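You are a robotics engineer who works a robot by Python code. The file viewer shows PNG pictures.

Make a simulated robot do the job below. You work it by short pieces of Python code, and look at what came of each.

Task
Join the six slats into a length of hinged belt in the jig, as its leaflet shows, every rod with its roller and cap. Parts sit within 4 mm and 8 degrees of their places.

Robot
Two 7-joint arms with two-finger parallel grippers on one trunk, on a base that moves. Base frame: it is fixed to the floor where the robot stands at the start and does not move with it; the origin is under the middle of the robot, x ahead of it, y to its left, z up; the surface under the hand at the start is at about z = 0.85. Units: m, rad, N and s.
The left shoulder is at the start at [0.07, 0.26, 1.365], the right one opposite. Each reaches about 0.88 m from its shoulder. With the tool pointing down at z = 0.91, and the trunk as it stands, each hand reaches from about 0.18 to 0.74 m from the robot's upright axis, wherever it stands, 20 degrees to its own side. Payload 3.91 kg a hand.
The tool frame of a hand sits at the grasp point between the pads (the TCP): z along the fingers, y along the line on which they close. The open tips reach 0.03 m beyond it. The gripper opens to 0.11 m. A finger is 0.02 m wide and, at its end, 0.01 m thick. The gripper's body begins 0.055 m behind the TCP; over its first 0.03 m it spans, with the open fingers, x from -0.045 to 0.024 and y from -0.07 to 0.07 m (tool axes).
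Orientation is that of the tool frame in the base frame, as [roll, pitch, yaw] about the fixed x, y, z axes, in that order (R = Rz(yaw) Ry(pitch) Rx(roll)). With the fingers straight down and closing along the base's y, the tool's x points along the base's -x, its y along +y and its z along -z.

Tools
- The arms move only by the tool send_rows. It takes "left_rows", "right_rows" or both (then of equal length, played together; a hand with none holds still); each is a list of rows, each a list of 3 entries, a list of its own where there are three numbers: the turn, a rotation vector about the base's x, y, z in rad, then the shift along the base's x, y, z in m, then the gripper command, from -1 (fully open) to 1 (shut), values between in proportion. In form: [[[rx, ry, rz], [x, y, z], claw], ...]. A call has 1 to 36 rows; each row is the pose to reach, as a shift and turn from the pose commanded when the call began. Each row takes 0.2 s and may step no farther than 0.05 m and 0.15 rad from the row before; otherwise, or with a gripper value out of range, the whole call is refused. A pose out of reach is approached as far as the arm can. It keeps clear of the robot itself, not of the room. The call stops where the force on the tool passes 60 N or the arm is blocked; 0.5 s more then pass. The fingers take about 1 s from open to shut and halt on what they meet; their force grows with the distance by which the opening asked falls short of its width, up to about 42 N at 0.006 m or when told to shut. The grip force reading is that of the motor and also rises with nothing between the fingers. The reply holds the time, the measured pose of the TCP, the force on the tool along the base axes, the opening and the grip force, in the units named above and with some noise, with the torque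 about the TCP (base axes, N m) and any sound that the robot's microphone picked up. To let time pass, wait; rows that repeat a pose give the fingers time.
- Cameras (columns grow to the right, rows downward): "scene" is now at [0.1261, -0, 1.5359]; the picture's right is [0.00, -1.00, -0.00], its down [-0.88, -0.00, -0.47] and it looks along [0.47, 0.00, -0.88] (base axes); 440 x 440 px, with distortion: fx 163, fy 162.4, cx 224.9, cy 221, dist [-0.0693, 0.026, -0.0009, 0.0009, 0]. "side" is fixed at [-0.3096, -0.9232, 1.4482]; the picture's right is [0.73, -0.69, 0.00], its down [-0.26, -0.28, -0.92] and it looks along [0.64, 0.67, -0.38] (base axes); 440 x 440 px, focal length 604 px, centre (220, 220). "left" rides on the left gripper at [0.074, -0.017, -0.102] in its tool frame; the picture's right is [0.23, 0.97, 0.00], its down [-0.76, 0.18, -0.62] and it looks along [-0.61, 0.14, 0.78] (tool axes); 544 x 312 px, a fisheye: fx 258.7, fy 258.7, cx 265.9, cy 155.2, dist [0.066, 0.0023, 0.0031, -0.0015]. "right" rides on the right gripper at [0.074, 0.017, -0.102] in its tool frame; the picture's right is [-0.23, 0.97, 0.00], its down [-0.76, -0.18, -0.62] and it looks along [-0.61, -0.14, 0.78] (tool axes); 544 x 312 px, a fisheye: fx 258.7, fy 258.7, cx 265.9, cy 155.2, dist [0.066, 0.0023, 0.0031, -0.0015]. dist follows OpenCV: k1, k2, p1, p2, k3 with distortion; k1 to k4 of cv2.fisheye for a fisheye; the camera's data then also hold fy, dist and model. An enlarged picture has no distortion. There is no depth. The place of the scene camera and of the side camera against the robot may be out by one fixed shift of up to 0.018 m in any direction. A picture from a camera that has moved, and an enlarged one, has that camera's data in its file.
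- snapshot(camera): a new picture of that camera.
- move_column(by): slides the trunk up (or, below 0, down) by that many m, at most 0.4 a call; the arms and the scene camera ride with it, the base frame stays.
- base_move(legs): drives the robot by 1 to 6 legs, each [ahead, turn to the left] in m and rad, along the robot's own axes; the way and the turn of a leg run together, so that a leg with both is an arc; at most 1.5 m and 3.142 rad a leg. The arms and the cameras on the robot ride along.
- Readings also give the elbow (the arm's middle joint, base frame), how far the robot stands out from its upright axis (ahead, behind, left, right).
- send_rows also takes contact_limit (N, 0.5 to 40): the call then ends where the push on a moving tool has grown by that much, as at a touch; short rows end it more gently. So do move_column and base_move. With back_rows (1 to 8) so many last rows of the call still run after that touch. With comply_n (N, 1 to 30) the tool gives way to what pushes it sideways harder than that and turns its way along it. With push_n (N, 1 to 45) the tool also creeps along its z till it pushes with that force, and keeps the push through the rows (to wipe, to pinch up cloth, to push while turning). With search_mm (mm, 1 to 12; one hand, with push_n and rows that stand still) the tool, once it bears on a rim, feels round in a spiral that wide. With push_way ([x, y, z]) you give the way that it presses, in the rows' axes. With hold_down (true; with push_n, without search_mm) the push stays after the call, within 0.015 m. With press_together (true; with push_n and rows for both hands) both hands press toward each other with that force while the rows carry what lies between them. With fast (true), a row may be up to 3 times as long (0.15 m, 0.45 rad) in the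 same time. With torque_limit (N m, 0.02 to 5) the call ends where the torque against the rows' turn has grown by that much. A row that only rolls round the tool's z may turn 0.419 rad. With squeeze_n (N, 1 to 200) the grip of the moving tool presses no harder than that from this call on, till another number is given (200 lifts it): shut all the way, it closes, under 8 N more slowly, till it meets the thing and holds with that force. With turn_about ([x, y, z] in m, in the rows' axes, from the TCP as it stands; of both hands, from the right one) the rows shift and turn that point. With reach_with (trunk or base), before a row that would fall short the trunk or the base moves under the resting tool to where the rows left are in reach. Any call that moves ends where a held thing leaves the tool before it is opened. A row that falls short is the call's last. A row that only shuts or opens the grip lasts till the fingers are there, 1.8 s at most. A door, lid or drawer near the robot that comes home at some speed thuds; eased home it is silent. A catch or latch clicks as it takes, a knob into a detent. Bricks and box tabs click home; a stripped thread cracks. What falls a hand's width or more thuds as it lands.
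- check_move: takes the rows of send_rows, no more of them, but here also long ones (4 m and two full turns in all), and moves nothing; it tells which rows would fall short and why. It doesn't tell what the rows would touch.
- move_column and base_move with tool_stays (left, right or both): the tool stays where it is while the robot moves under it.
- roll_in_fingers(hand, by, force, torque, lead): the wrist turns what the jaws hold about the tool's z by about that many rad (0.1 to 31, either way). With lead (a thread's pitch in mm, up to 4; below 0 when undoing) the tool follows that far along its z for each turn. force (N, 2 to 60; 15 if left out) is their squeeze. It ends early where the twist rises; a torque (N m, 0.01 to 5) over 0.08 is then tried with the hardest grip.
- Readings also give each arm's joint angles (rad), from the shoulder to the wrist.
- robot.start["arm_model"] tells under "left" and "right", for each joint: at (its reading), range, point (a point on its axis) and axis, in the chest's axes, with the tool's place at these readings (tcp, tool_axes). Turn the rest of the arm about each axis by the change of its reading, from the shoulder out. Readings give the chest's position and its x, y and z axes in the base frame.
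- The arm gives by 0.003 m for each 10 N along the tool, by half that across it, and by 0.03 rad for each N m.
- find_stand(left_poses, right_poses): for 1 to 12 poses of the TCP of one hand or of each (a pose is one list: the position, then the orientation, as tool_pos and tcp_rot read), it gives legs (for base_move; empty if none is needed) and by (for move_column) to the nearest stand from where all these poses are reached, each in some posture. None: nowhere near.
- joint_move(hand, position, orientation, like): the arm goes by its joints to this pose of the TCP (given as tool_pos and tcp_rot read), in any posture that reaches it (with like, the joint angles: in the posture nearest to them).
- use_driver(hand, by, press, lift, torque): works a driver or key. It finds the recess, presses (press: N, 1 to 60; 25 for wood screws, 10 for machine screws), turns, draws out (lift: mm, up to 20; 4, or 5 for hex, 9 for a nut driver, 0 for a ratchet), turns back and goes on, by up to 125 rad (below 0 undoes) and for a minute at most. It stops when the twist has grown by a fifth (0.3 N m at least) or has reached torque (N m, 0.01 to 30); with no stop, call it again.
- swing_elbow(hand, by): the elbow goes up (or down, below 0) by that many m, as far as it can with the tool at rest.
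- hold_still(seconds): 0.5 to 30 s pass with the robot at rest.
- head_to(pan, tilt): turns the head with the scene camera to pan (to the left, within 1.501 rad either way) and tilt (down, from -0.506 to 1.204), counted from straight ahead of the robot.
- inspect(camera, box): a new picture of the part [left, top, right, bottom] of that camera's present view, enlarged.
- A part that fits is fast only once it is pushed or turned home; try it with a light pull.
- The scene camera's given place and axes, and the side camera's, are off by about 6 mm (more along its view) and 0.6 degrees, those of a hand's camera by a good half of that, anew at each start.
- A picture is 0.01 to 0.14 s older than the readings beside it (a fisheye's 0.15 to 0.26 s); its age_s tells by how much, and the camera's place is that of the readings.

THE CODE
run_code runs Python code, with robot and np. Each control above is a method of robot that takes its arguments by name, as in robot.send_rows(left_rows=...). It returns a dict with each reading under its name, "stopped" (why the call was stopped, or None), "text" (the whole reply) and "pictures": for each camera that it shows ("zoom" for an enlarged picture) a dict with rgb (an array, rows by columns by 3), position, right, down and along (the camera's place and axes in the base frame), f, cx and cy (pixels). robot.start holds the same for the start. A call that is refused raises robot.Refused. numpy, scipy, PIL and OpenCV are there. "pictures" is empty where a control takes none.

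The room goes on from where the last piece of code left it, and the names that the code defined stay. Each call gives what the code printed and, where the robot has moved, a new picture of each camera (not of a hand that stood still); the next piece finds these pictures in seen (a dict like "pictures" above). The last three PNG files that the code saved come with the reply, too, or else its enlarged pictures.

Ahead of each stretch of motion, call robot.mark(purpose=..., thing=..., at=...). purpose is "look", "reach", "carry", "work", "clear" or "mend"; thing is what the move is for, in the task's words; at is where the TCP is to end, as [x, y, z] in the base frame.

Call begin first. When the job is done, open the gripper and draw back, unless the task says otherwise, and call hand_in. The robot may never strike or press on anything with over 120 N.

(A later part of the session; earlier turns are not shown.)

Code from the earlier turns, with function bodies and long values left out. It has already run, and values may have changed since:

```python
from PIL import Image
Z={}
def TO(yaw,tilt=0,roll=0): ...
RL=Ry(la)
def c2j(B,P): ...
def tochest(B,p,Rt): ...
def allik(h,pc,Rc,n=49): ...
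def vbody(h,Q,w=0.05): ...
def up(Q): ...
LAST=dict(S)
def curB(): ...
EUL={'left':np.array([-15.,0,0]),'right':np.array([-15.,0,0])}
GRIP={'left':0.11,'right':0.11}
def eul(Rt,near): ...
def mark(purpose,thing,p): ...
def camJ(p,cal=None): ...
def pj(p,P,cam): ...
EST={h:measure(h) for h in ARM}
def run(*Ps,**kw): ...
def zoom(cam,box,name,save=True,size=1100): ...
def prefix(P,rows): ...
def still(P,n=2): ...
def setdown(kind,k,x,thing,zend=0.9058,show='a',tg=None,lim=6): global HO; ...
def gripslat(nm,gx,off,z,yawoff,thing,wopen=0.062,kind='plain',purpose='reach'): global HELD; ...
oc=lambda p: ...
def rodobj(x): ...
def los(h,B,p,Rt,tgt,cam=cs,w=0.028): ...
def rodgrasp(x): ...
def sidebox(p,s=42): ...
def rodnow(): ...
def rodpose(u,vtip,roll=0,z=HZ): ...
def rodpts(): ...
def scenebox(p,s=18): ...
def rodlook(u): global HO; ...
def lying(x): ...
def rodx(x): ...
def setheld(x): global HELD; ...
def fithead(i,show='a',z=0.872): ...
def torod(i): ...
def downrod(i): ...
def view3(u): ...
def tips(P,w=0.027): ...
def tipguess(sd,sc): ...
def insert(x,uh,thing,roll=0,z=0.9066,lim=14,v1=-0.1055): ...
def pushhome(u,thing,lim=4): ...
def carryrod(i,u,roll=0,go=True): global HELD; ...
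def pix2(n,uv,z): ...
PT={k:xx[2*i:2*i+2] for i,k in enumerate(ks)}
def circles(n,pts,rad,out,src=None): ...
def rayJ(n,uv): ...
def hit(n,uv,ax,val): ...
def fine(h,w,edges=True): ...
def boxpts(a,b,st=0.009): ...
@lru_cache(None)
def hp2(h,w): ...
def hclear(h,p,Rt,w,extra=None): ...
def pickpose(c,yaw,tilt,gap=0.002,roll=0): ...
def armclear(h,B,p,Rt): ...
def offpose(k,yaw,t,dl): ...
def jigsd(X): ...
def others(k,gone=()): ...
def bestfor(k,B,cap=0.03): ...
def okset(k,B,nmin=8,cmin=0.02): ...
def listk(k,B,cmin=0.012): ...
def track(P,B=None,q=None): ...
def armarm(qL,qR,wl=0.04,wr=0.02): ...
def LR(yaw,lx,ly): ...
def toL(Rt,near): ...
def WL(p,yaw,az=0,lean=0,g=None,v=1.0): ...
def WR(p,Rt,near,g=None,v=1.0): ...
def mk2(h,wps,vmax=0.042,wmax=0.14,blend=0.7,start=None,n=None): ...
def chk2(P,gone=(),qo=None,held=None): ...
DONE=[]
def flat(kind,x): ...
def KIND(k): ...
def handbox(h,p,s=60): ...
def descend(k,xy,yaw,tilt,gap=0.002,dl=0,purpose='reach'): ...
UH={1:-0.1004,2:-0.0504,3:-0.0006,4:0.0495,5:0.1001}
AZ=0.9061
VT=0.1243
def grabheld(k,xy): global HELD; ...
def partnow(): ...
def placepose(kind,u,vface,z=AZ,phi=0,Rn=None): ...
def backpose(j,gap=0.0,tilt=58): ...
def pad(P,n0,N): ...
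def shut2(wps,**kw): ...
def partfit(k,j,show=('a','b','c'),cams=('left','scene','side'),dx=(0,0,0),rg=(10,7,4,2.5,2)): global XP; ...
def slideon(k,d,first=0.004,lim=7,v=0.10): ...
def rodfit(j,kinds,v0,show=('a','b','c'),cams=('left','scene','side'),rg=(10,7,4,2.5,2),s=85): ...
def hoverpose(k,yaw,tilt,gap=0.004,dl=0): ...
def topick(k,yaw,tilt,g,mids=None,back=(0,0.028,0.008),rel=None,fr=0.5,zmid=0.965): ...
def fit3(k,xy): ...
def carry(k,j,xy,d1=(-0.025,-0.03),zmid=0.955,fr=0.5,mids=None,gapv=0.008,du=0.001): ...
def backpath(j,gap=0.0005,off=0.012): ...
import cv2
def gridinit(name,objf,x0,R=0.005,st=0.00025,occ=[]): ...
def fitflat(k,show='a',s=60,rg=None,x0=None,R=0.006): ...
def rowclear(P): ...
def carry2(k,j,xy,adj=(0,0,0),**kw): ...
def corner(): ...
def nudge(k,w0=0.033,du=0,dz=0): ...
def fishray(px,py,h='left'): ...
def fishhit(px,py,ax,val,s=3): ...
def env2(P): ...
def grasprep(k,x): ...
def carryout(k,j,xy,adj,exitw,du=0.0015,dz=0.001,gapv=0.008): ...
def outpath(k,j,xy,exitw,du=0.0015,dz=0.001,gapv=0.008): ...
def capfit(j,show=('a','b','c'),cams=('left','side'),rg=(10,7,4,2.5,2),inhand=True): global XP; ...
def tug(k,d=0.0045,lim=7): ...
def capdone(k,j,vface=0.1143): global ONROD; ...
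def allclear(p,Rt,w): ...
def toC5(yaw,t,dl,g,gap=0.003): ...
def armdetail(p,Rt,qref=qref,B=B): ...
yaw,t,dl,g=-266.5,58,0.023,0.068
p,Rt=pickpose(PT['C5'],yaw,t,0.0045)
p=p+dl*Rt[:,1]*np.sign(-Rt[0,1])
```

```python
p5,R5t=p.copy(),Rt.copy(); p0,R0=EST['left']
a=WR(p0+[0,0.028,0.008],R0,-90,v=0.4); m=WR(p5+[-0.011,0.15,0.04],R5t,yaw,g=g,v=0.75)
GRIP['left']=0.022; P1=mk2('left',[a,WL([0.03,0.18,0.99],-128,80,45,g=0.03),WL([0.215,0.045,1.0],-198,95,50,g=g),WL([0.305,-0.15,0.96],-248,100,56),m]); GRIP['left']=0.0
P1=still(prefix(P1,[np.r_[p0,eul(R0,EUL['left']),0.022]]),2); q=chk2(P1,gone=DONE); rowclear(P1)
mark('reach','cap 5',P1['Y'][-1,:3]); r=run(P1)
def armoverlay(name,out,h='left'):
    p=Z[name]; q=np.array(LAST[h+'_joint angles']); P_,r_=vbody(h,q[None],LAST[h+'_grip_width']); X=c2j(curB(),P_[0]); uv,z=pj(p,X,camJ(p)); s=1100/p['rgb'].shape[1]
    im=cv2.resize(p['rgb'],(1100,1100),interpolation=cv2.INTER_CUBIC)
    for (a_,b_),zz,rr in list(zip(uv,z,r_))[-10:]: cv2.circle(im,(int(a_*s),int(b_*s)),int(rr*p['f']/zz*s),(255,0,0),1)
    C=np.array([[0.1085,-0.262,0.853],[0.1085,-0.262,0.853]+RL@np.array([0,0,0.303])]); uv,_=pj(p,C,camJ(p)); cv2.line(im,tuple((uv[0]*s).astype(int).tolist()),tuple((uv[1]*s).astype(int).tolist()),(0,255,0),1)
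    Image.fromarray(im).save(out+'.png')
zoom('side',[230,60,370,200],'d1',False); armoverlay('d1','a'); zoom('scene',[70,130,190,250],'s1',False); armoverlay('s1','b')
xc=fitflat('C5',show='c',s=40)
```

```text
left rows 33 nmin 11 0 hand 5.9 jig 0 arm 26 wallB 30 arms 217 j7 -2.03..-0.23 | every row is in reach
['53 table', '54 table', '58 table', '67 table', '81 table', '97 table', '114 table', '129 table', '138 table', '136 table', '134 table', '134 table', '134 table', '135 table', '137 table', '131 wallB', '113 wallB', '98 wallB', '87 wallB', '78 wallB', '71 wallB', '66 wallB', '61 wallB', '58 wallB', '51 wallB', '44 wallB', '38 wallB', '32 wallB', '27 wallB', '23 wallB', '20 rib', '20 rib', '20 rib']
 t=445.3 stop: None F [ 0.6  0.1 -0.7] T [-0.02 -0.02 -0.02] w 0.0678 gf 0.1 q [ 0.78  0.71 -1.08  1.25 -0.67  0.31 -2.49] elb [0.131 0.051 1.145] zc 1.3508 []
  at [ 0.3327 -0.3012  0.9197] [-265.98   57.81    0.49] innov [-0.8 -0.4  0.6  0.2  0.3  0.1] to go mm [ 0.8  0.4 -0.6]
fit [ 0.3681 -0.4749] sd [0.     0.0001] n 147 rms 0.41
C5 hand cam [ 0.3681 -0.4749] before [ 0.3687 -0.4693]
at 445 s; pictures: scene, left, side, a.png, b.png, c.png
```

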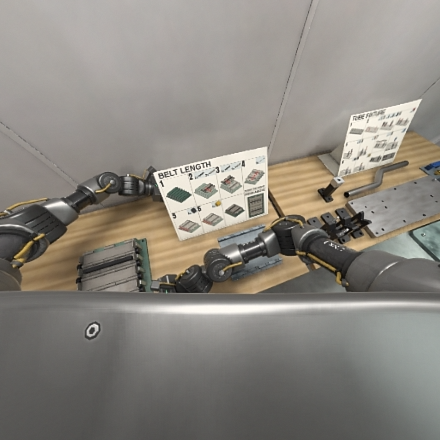

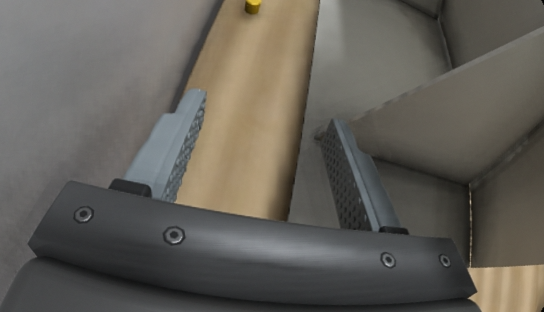

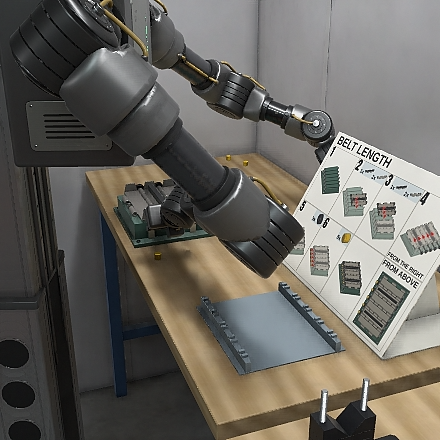

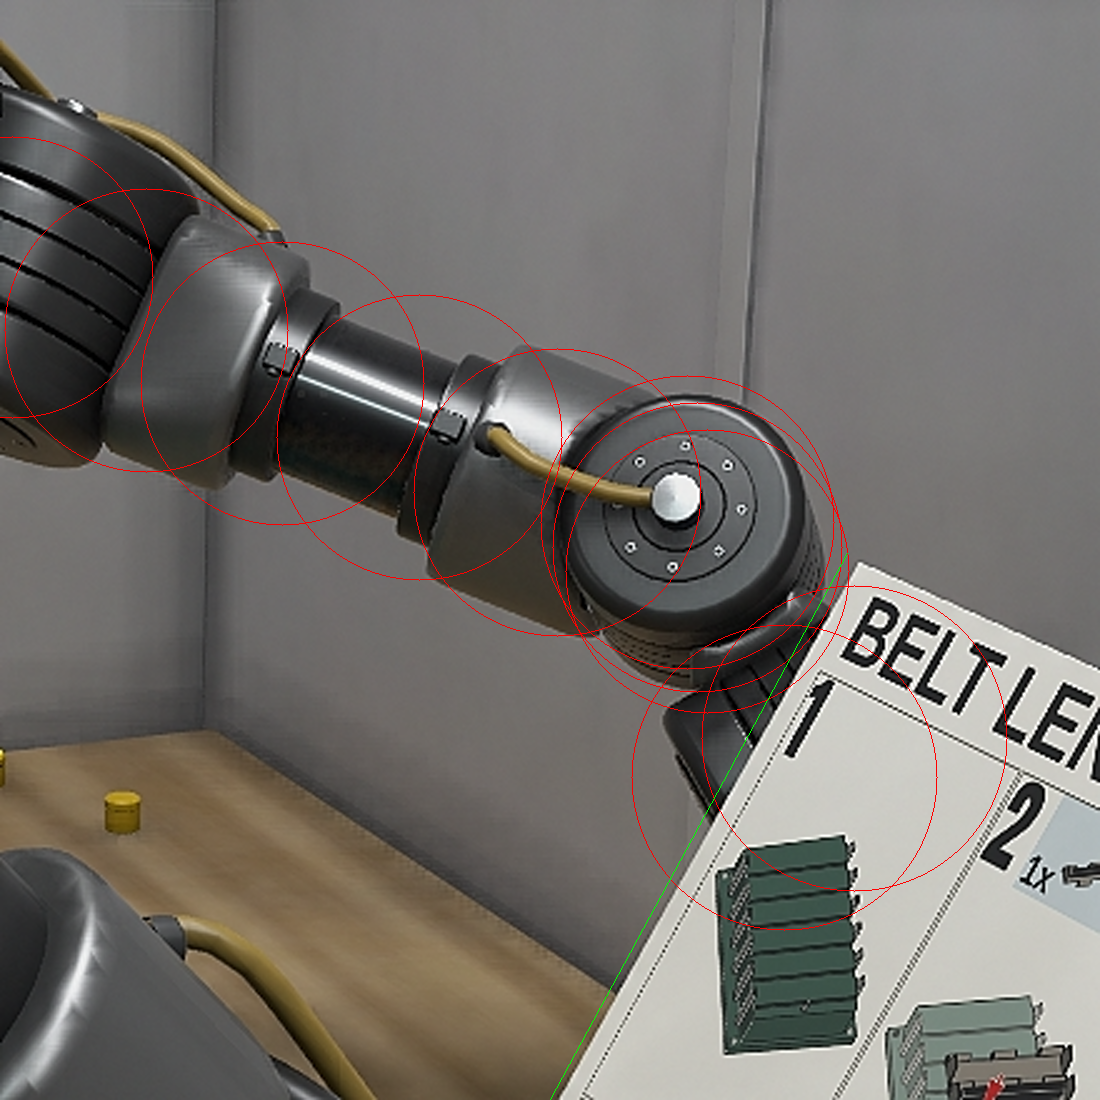

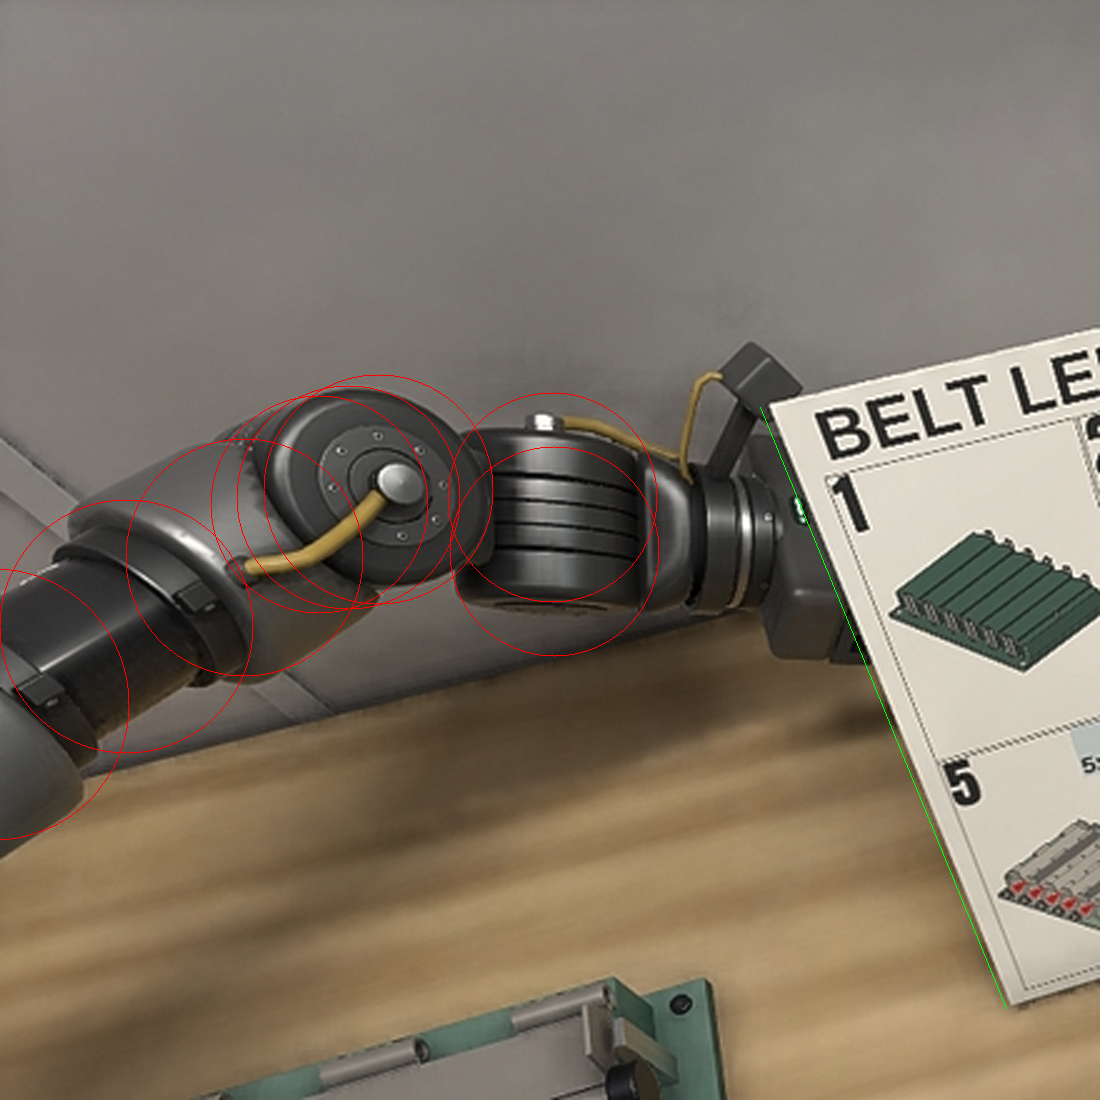

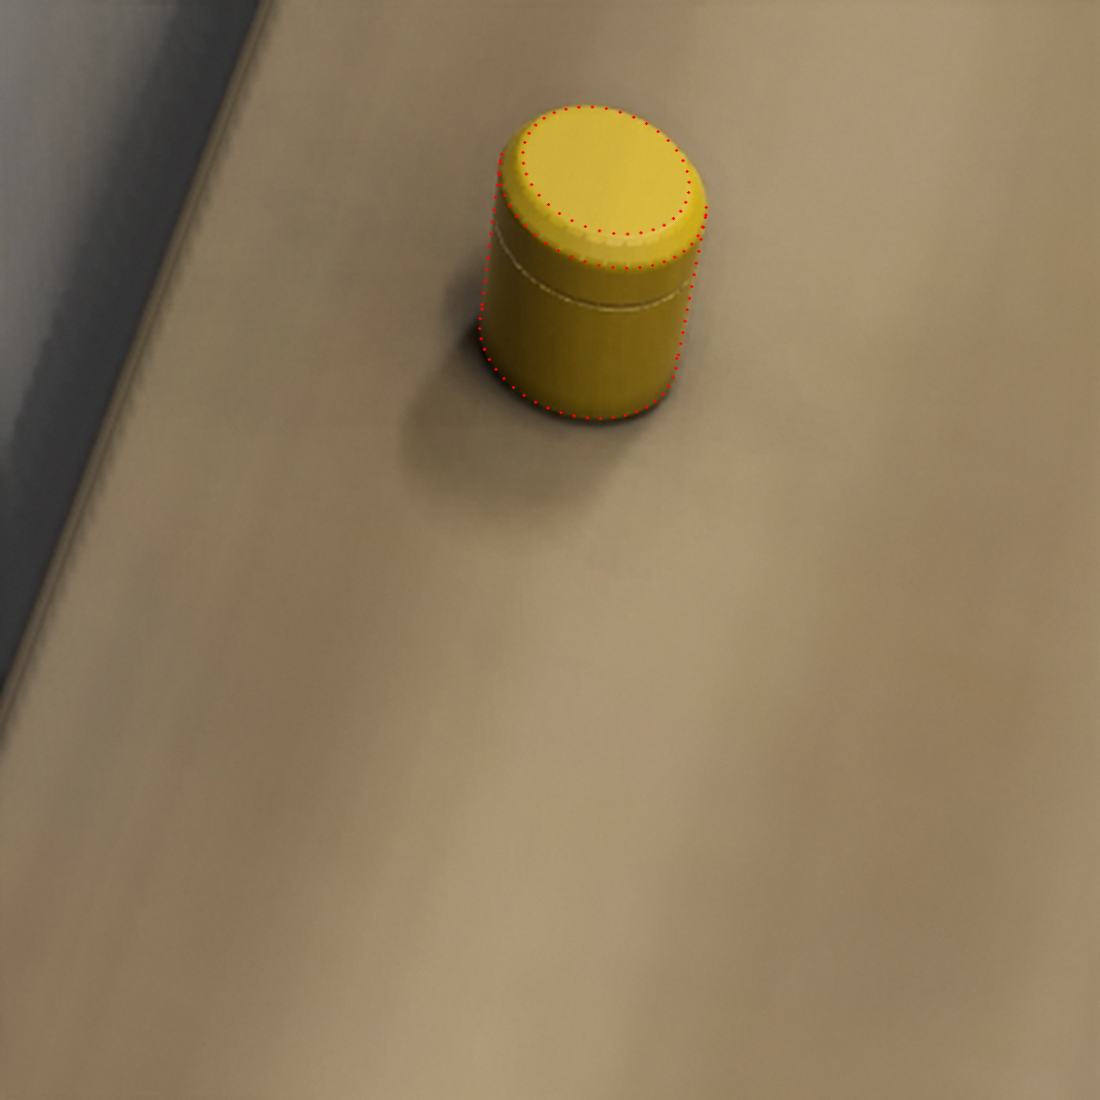

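```python
qref=np.array(LAST['left_joint angles']); B=curB()
P=still(mk2('left',[WR(p5+[-0.005,0.06,0.032],R5t,yaw,v=0.3),WR(p5+[-0.001,0.018,0.012],R5t,yaw,v=0.25)],blend=0.5),1); rowclear(P)
qq=qref.copy(); o=[]
for y in P['Y']:
    a,qq,_=armdetail(y[:3],TO(*y[3:6]),qq,B); o.append((a['leaf'][0],a['leaf'][2],a['wallB'][0]))
print(o, np.round(qq,2)); print(armdetail(p5,R5t,qq,B)[0])
if min(a[0] for a in o)>=10:
    mark('reach','cap 5',P['Y'][-1,:3]); r=run(P,contact_limit=4); xc=fitflat('C5',show='c',s=50); grasprep('C5',xc)
    zoom('side',[250,80,370,200],'d1',False); armoverlay('d1','a'); zoom('scene',[90,130,190,230],'s1',False); armoverlay('s1','b')
```

```text
['17 rib', '13 rib', '14 rib', '12 rib', '13 rib', '15 rib', '16 wallB', '12 rib', '9 rib', '10 rib', '10 rib', '11 rib', '11 rib', '11 rib']
[(105, 99, 28), (97, 91, 27), (89, 84, 27), (78, 74, 26), (68, 63, 25), (59, 53, 24), (49, 43, 23), (41, 34, 22), (35, 27, 21), (31, 21, 20), (27, 16, 19), (25, 13, 18), (25, 12, 17), (25, 12, 17)] [ 0.85  0.38 -1.08  0.91 -0.67  0.25 -2.59]
{'leaf': (27, 14, 12), 'wallB': (16, 16, 15), 'rib': (40, 15, 39)}
 t=452.1 stop: None F [0.6 0.6 0.1] T [-0.04  0.    0.01] w 0.0678 gf 0.0 q [ 0.88  0.39 -1.16  0.93 -0.61  0.28 -2.53] elb [ 0.154 -0.073  1.127] zc 1.3499 []
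  at [ 0.3452 -0.4302  0.8913] [-266.67   58.1    -0.26] innov [ 1.7  2.6  0.2 -0.1 -0.1  0.1] to go mm [-1.7 -2.6 -0.2]
fit [ 0.3692 -0.4713] sd [0. 0.] n 146 rms 0.45
C5 hand cam [ 0.3692 -0.4713] before [ 0.3687 -0.4693]
corner-axis mm: along -22.4 across 21.4 height 16.7
at 452 s; pictures: scene, left, side, c.png, a.png, b.png
```

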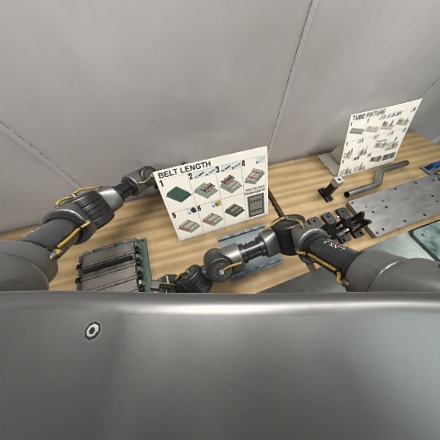

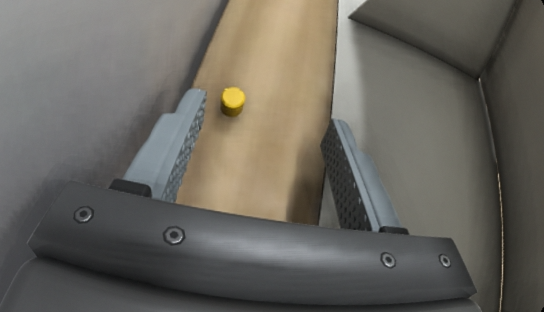

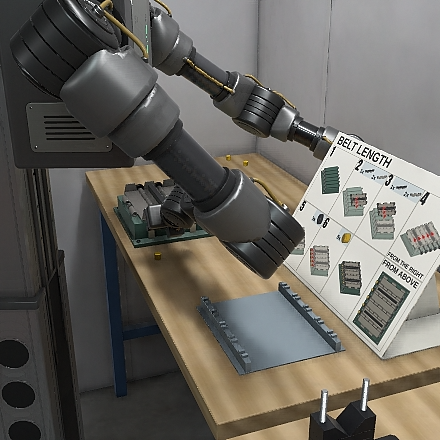

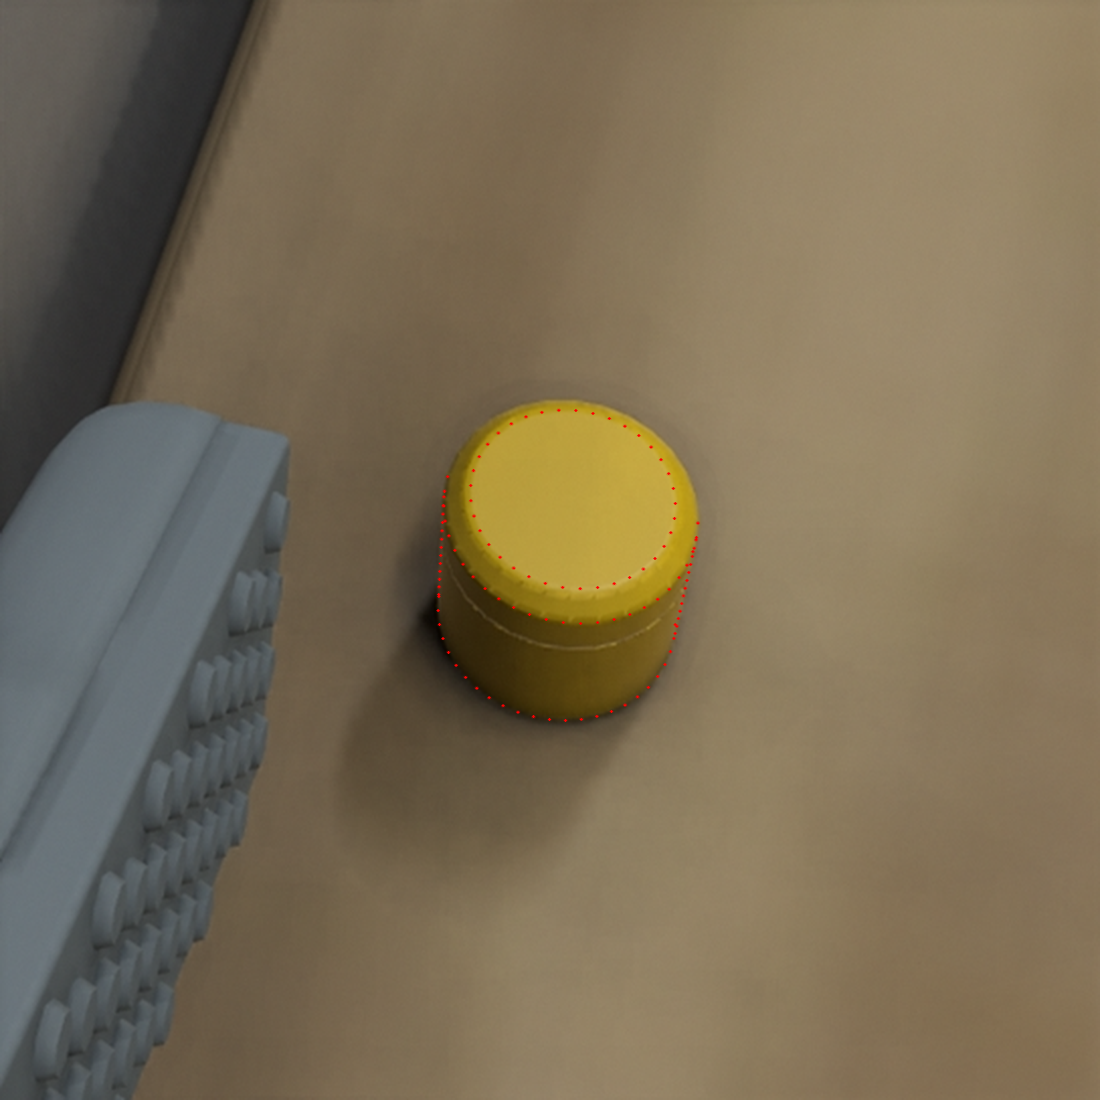

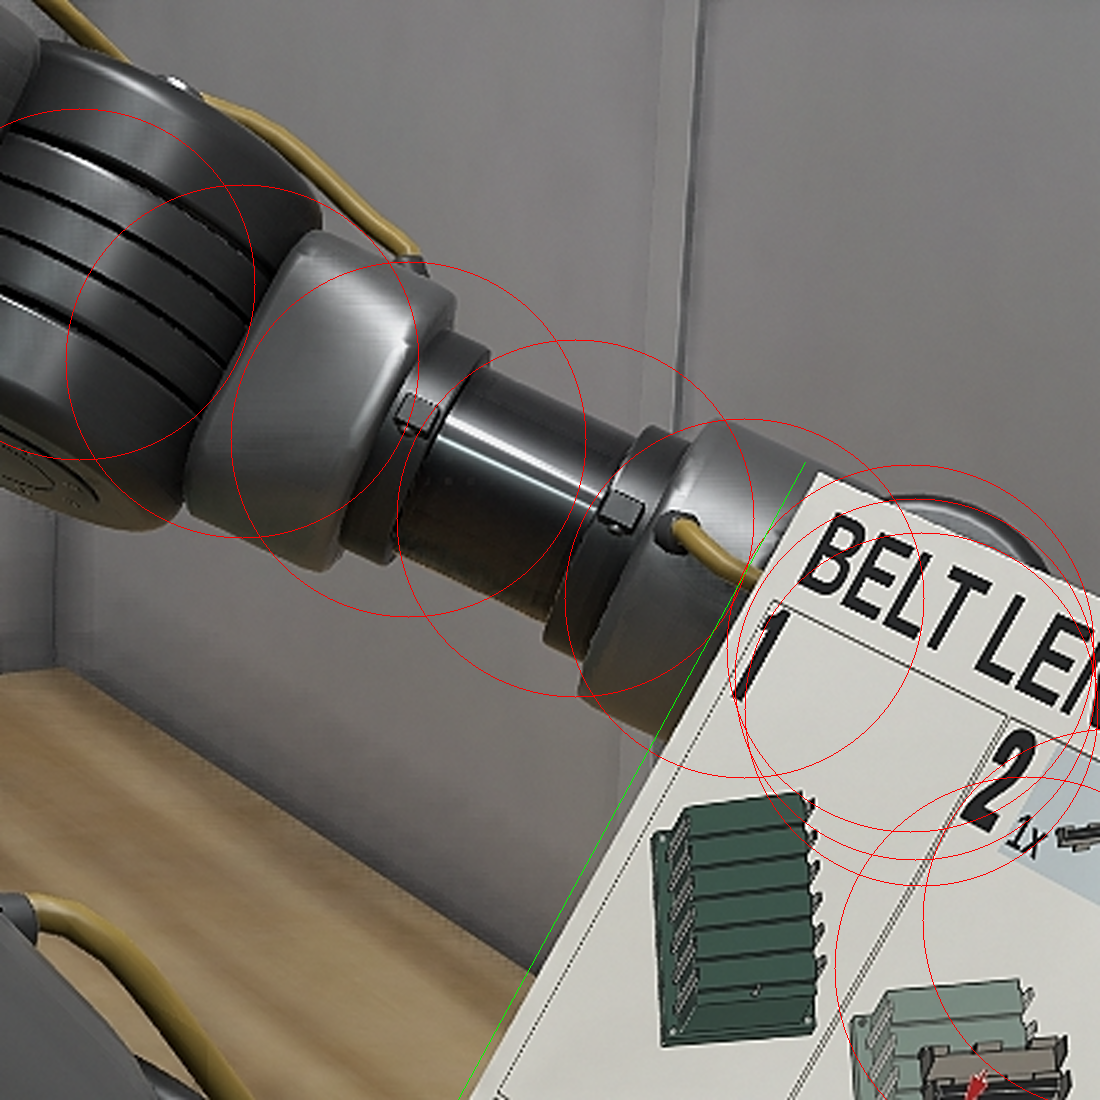

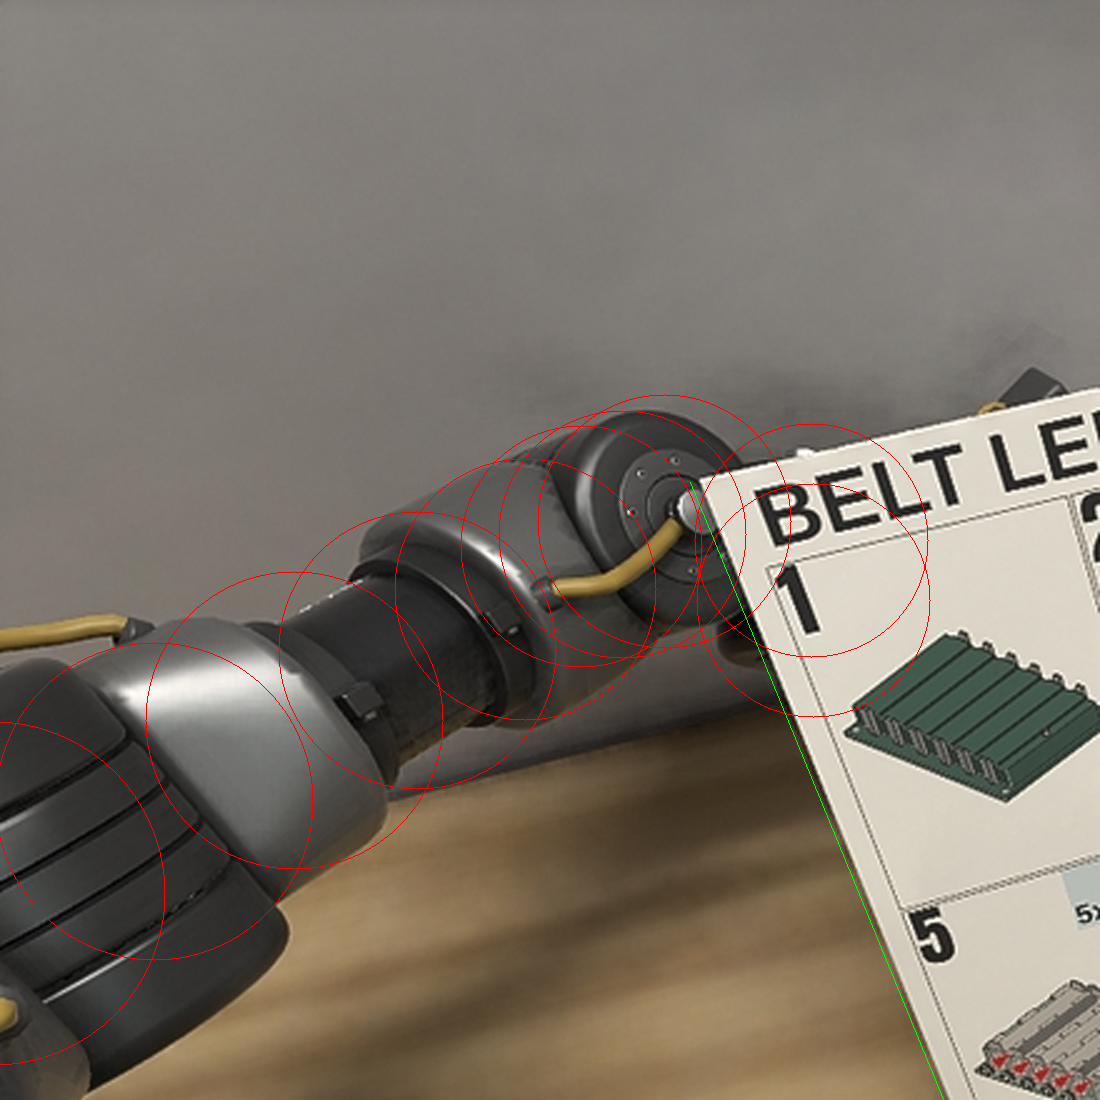

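```python
p,Rt=pickpose(xc,yaw,t,0.004); p=p+0.0225*Rt[:,1]*np.sign(-Rt[0,1]); print(p,armdetail(p,Rt,np.array(LAST['left_joint angles']),curB())[0])
P=still(mk2('left',[WR(p+[0,0.004,0.005],Rt,yaw,v=0.16),WR(p,Rt,yaw,v=0.1)],blend=0.3),1); rowclear(P); mark('reach','cap 5',p); r=run(P,contact_limit=4)
xc=fitflat('C5',x0=xc,show='c',s=50); grasprep('C5',xc); x3=fit3('C5',xc)
```

```text
[ 0.3455 -0.4527  0.8786] {'leaf': (25, 11, 13), 'wallB': (16, 16, 14), 'rib': (40, 15, 38)}
['9 wallB', '9 wallB', '9 wallB', '9 wallB', '9 wallB', '9 wallB', '9 wallB']
 t=453.8 stop: None F [0.6 0.2 0.1] T [ 0.01 -0.03 -0.01] w 0.0678 gf 0.0 q [ 0.89  0.31 -1.2   0.81 -0.59  0.31 -2.55] elb [ 0.154 -0.104  1.13 ] zc 1.3499 []
  at [ 0.3441 -0.4525  0.8778] [-266.67   58.21   -0.32] innov [-1.3  0.2 -0.8 -0.2 -0.2  0.1] to go mm [ 1.3 -0.2  0.8]
fit [ 0.3687 -0.4711] sd [0. 0.] n 146 rms 0.43
C5 hand cam [ 0.3687 -0.4711] before [ 0.3687 -0.4693]
corner-axis mm: along 0.1 across 23.3 height 3.2
fit [ 0.3688 -0.4713 -0.0004] sd [0.     0.0002 0.0004] n 147 rms 0.47
3d fit [ 0.3688 -0.4713 -0.0004] corner over bench mm 3.6
at 454 s; pictures: scene, left, side, c.png
```

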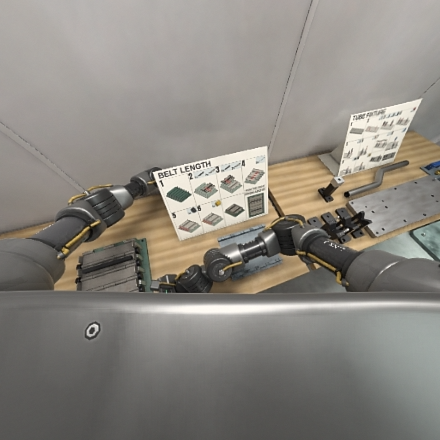

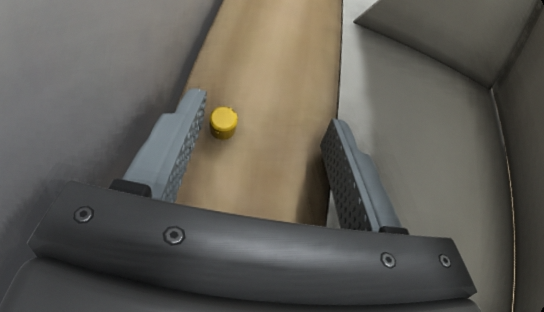

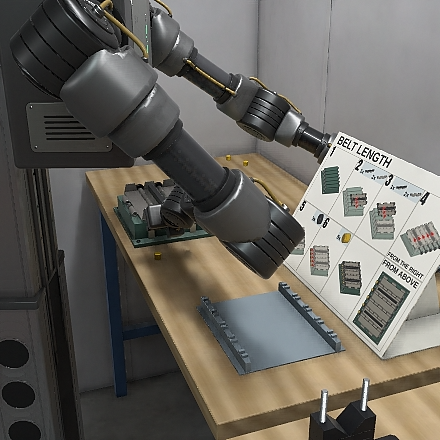

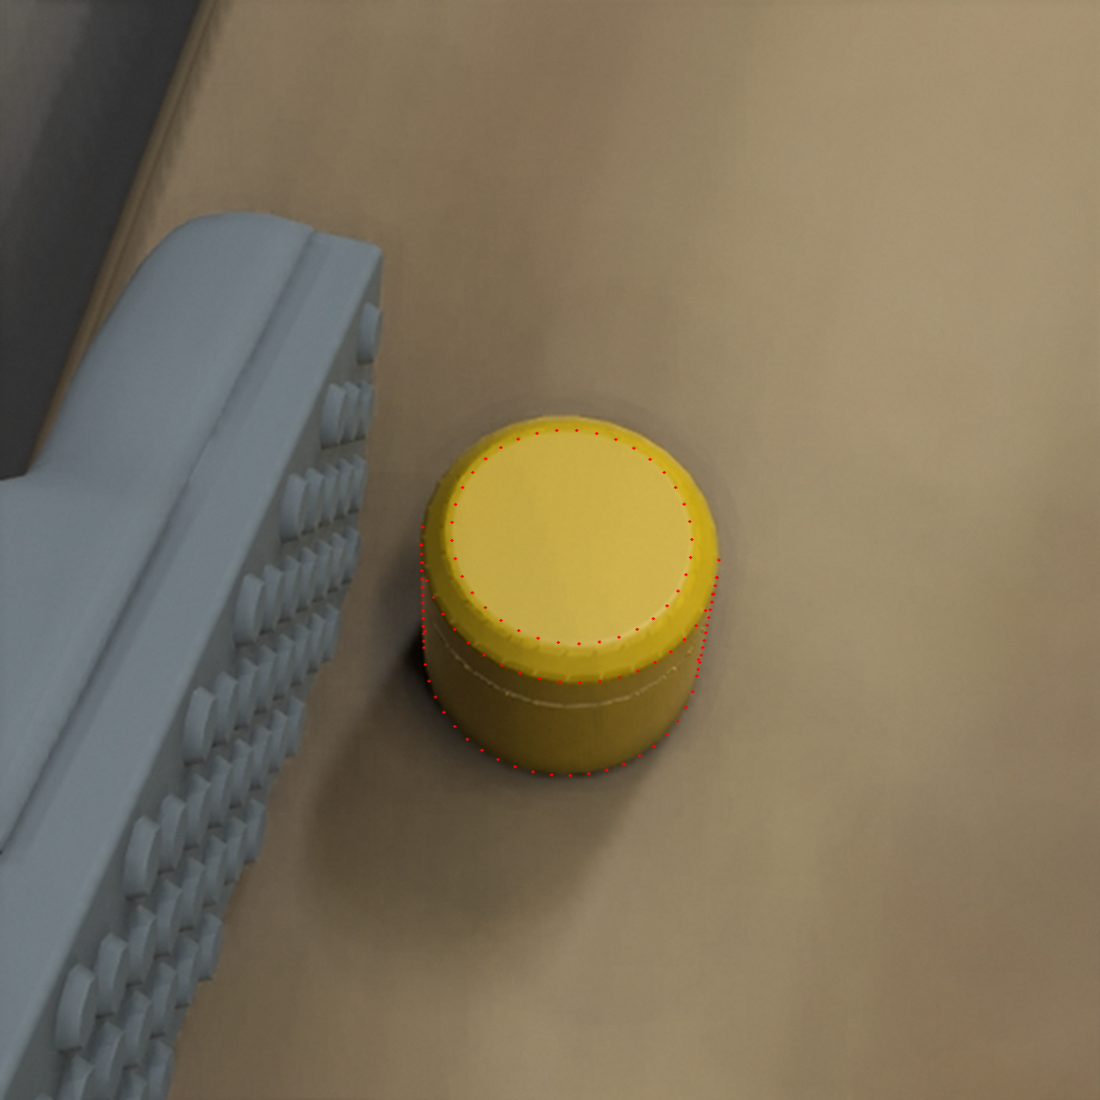

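```python
p0,R0=EST['left']; e=EUL['left'].copy()
P=dict(h='left',p0=p0,R0=R0,Y=np.array([np.r_[p0,e,0.04],np.r_[p0,e,0.0]])); mark('reach','cap 5',p0); r=run(P)
c=corner(); xy=fitflat('C5',x0=c[:2],R=0.004,s=50); grasprep('C5',xy)
```

```text
t=455.0 stop: None F [ 0.1  0.5 -0.2] T [-0.01 -0.02  0.03] w 0.0135 gf 42.4 q [ 0.9   0.31 -1.2   0.8  -0.59  0.32 -2.55] elb [ 0.152 -0.106  1.13 ] zc 1.3499 []
  at [ 0.3445 -0.4523  0.8783] [-266.5    58.04    0.21] innov [ 0.3  0.2  0.5  0.2  0.3 -0.3] to go mm [-0.3 -0.2 -0.5]
fit [ 0.3455 -0.4724] sd [0. 0.] n 61 rms 0.38
C5 hand cam [ 0.3455 -0.4724] before [ 0.3687 -0.4693]
corner-axis mm: along -0.1 across -0.1 height 3.7
at 455 s; pictures: scene, left, side, a.png
```

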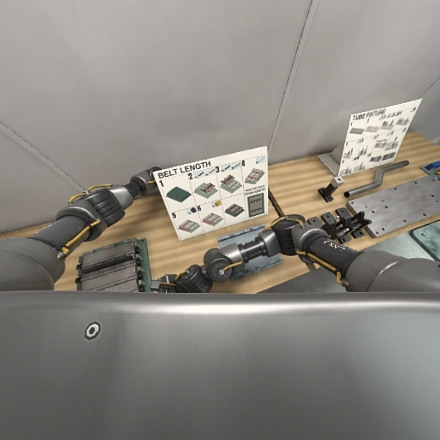

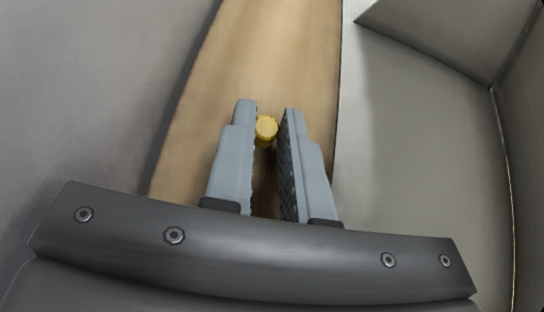

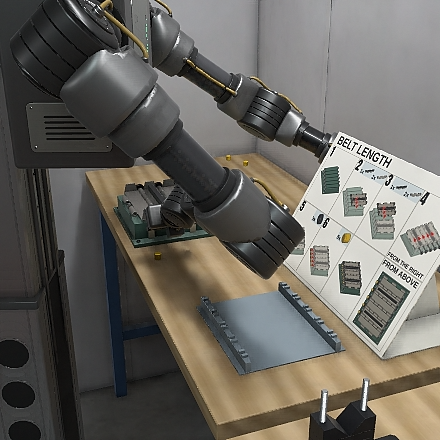

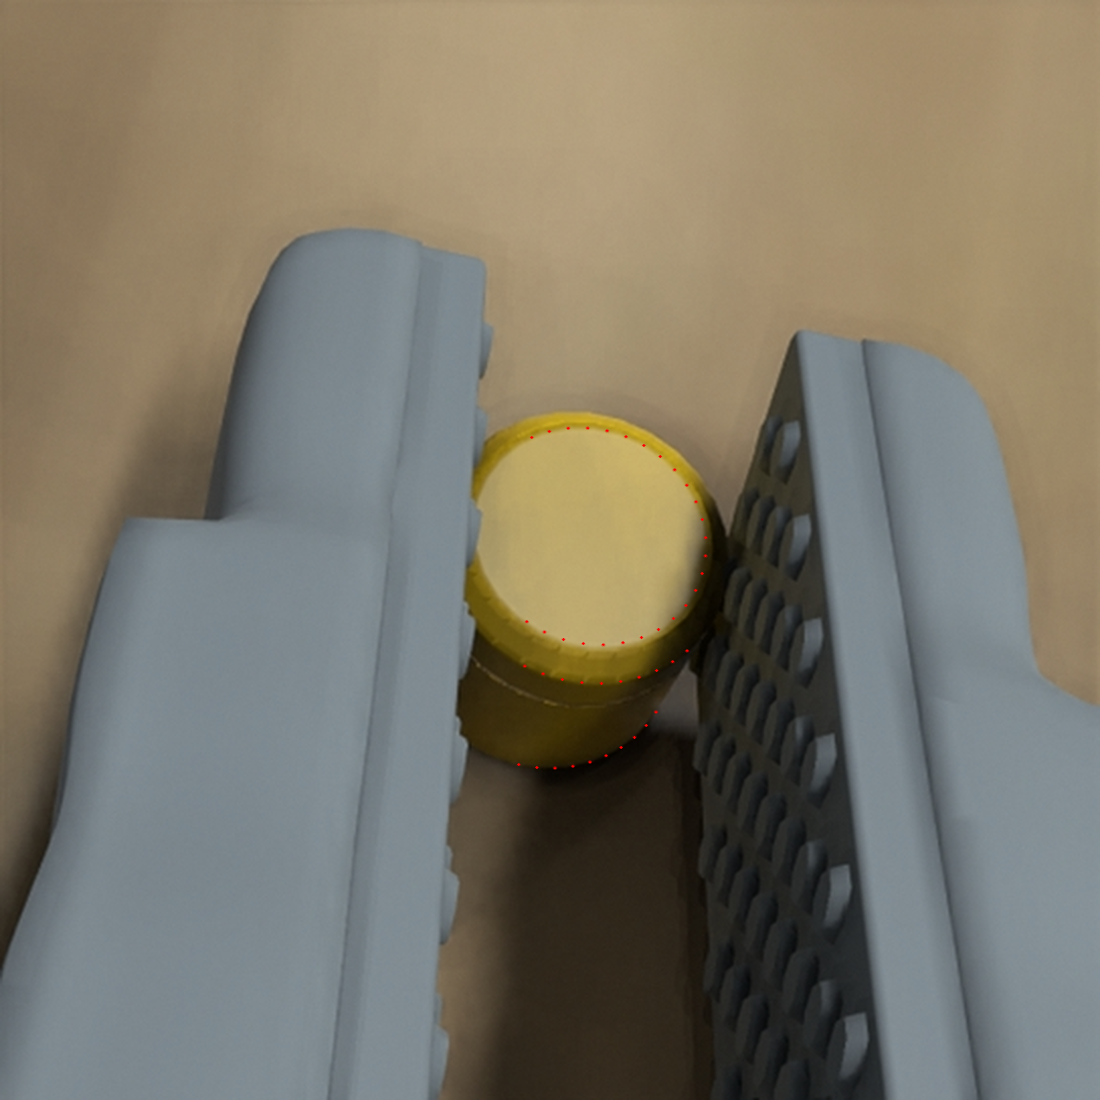

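```python
grabheld('C5',xy); p1,R0=EST['left']; y0=EUL['left'][0]; pp_,Rp=placepose('cap',UH[2]+0.0015,VT+0.006,AZ+0.0005)
wps=[WR(p1+[0,0.004,0.008],R0,y0,v=0.15),WR(p1+[-0.002,0.025,0.02],R0,y0,v=0.25),WR(p1+[-0.005,0.06,0.034],R0,y0,v=0.35),WR(p1+[-0.010,0.15,0.043],R0,y0,v=0.45),
     WL([0.295,-0.15,0.965],-246,100,55),WL([0.21,0.05,1.0],-198,95,48),WL([0.05,0.19,0.985],-130,85,40),WR(pp_+[0,0.022,0.01],Rp,-90,v=0.9),WR(pp_,Rp,-90,v=0.3)]
PL=still(mk2('left',wps,blend=0.55),2); N=len(PL['Y']); print(N); rowclear(PL); q=chk2(PL,gone=DONE+['C5'])
qq=np.array(LAST['left_joint angles']); o=[]
for y in PL['Y'][:20]:
    a,qq,_=armdetail(y[:3],TO(*y[3:6]),qq,curB()); o.append((a['leaf'][0],a['wallB'][0]))
print(o); print(np.round(PL['Y'][:,:3],3)[:24]); PRt=backpath(2,gap=0.0003); print(len(PRt['Y']))
```

```text
held [-0.0075  0.      0.0284] [ 0.8484  0.     -0.5293]
41
['10 wallB', '10 wallB', '11 wallB', '12 wallB', '11 rib', '10 rib', '12 rib', '16 wallB', '17 wallB', '18 wallB', '19 wallB', '22 wallB', '30 wallB', '40 wallB', '50 wallB', '62 wallB', '66 wallB', '70 wallB', '74 wallB', '81 wallB', '88 wallB', '98 wallB', '112 wallB', '128 wallB', '141 table', '138 table', '136 table', '136 table', '136 table', '137 table', '138 table', '136 table', '132 table', '127 table', '121 table', '116 table', '111 table', '106 table', '104 table', '104 table', '104 table']
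left rows 41 nmin 16 21 hand 10.4 rib 5 arm 10 leaf 2 arms 145 j7 -2.56..0.22 | every row is in reach
[(24, 16), (22, 16), (21, 17), (21, 18), (23, 19), (29, 20), (37, 21), (50, 23), (64, 24), (80, 25), (96, 26), (110, 30), (129, 42), (155, 56), (185, 71), (217, 85), (247, 96), (276, 107), (305, 118), (335, 129)]
[[ 0.344 -0.451  0.88 ]
 [ 0.344 -0.448  0.885]
 [ 0.344 -0.441  0.891]
 [ 0.343 -0.432  0.896]
 [ 0.342 -0.421  0.901]
 [ 0.341 -0.408  0.906]
 [ 0.34  -0.394  0.911]
 [ 0.339 -0.377  0.914]
 [ 0.338 -0.358  0.916]
 [ 0.337 -0.339  0.918]
 [ 0.335 -0.321  0.92 ]
 [ 0.332 -0.298  0.923]
 [ 0.324 -0.263  0.933]
 [ 0.314 -0.224  0.944]
 [ 0.304 -0.186  0.955]
 [ 0.293 -0.149  0.964]
 [ 0.281 -0.116  0.971]
 [ 0.267 -0.085  0.976]
 [ 0.254 -0.053  0.982]
 [ 0.24  -0.022  0.987]
 [ 0.227  0.01   0.993]
 [ 0.213  0.04   0.998]
 [ 0.197  0.061  0.999]
 [ 0.179  0.077  0.997]]
7
at 455 s; pictures: scene, side
```

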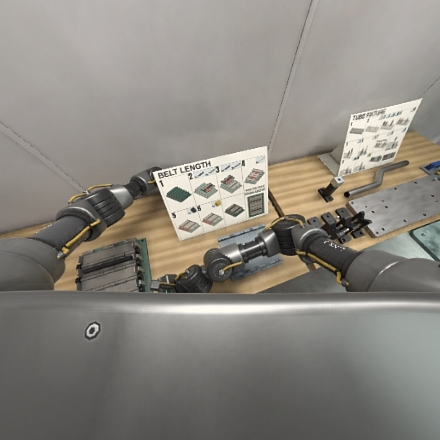

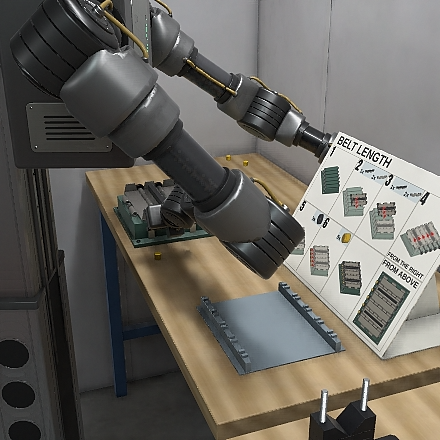

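```python
Pa=dict(PL,Y=PL['Y'][:10].copy()); mark('carry','cap 5',PL['Y'][-1,:3]); r=run(Pa)
if not r['stopped'] and r['left_grip_width']>0.012:
    y=Pa['Y'][-1]; Pb=dict(h='left',p0=y[:3].copy(),R0=TO(*y[3:6]),Y=PL['Y'][10:].copy()); N=len(Pb['Y']); PRt=backpath(2,gap=0.0003); PRt=pad(PRt,N-len(PRt['Y'])-5,N)
    r=run(Pb,PRt)
    if not r['stopped']: face,r_,ax=capfit(2)
```

```text
t=457.5 stop: None F [-0.2  0.2  0.4] T [-0.01 -0.    0.  ] w 0.0135 gf 41.9 q [ 0.81  0.63 -1.08  1.2  -0.67  0.27 -2.49] elb [0.142 0.02  1.137] zc 1.3502 []
  at [ 0.3371 -0.3398  0.9172] [-266.5    58.04    0.21] innov [ 0.5 -0.5 -0.4 -0.  -0.   0. ] to go mm [-0.5  0.5  0.4]
 t=463.9 stop: None F [ 0.  -0.3  0.5] T [ 0.   -0.01  0.01] w 0.0135 gf 41.8 q [ 0.19  1.78 -1.82  1.92  0.22  0.39  0.3 ] elb [-0.047  0.271  1.394] zc 1.3502 []
  at [-0.048   0.1561  0.9255] [-90.2  -32.26   0.21] innov [ 0.9 -2.5 -1.2 -0.3 -0.2 -0.1] to go mm [-0.9  2.5  1.2]
 t=463.9 stop: None F [ 0.1 -0.5 -0.4] T [-0.05 -0.02  0.  ] w 0.0069 gf 0.1 q [ 0.82 -0.1  -1.89  1.64 -0.32 -0.3  -2.29] elb [-0.055 -0.603  1.085] zc 1.3502 []
  at [-0.0502 -0.1398  0.9137] [269.97  58.16   0.15] innov [ 0.2  2.2  0.4  0.2 -0.1 -0.2] to go mm [-0.2 -2.2 -0.4]
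reading [-0.048   0.1346  0.9055] fit [-0.0495  0.1331  0.9053] inhand mm [ 0.2  0.2 -0.1] axis deg u -0.2 z -0.3 roller [-0.0508  0.1062  0.9058]
cap face v 0.1262  du 1.3 dz -0.8 mm (to roller axis +0.3)
at 465 s; pictures: scene, right, left, side, a.png, b.png
```

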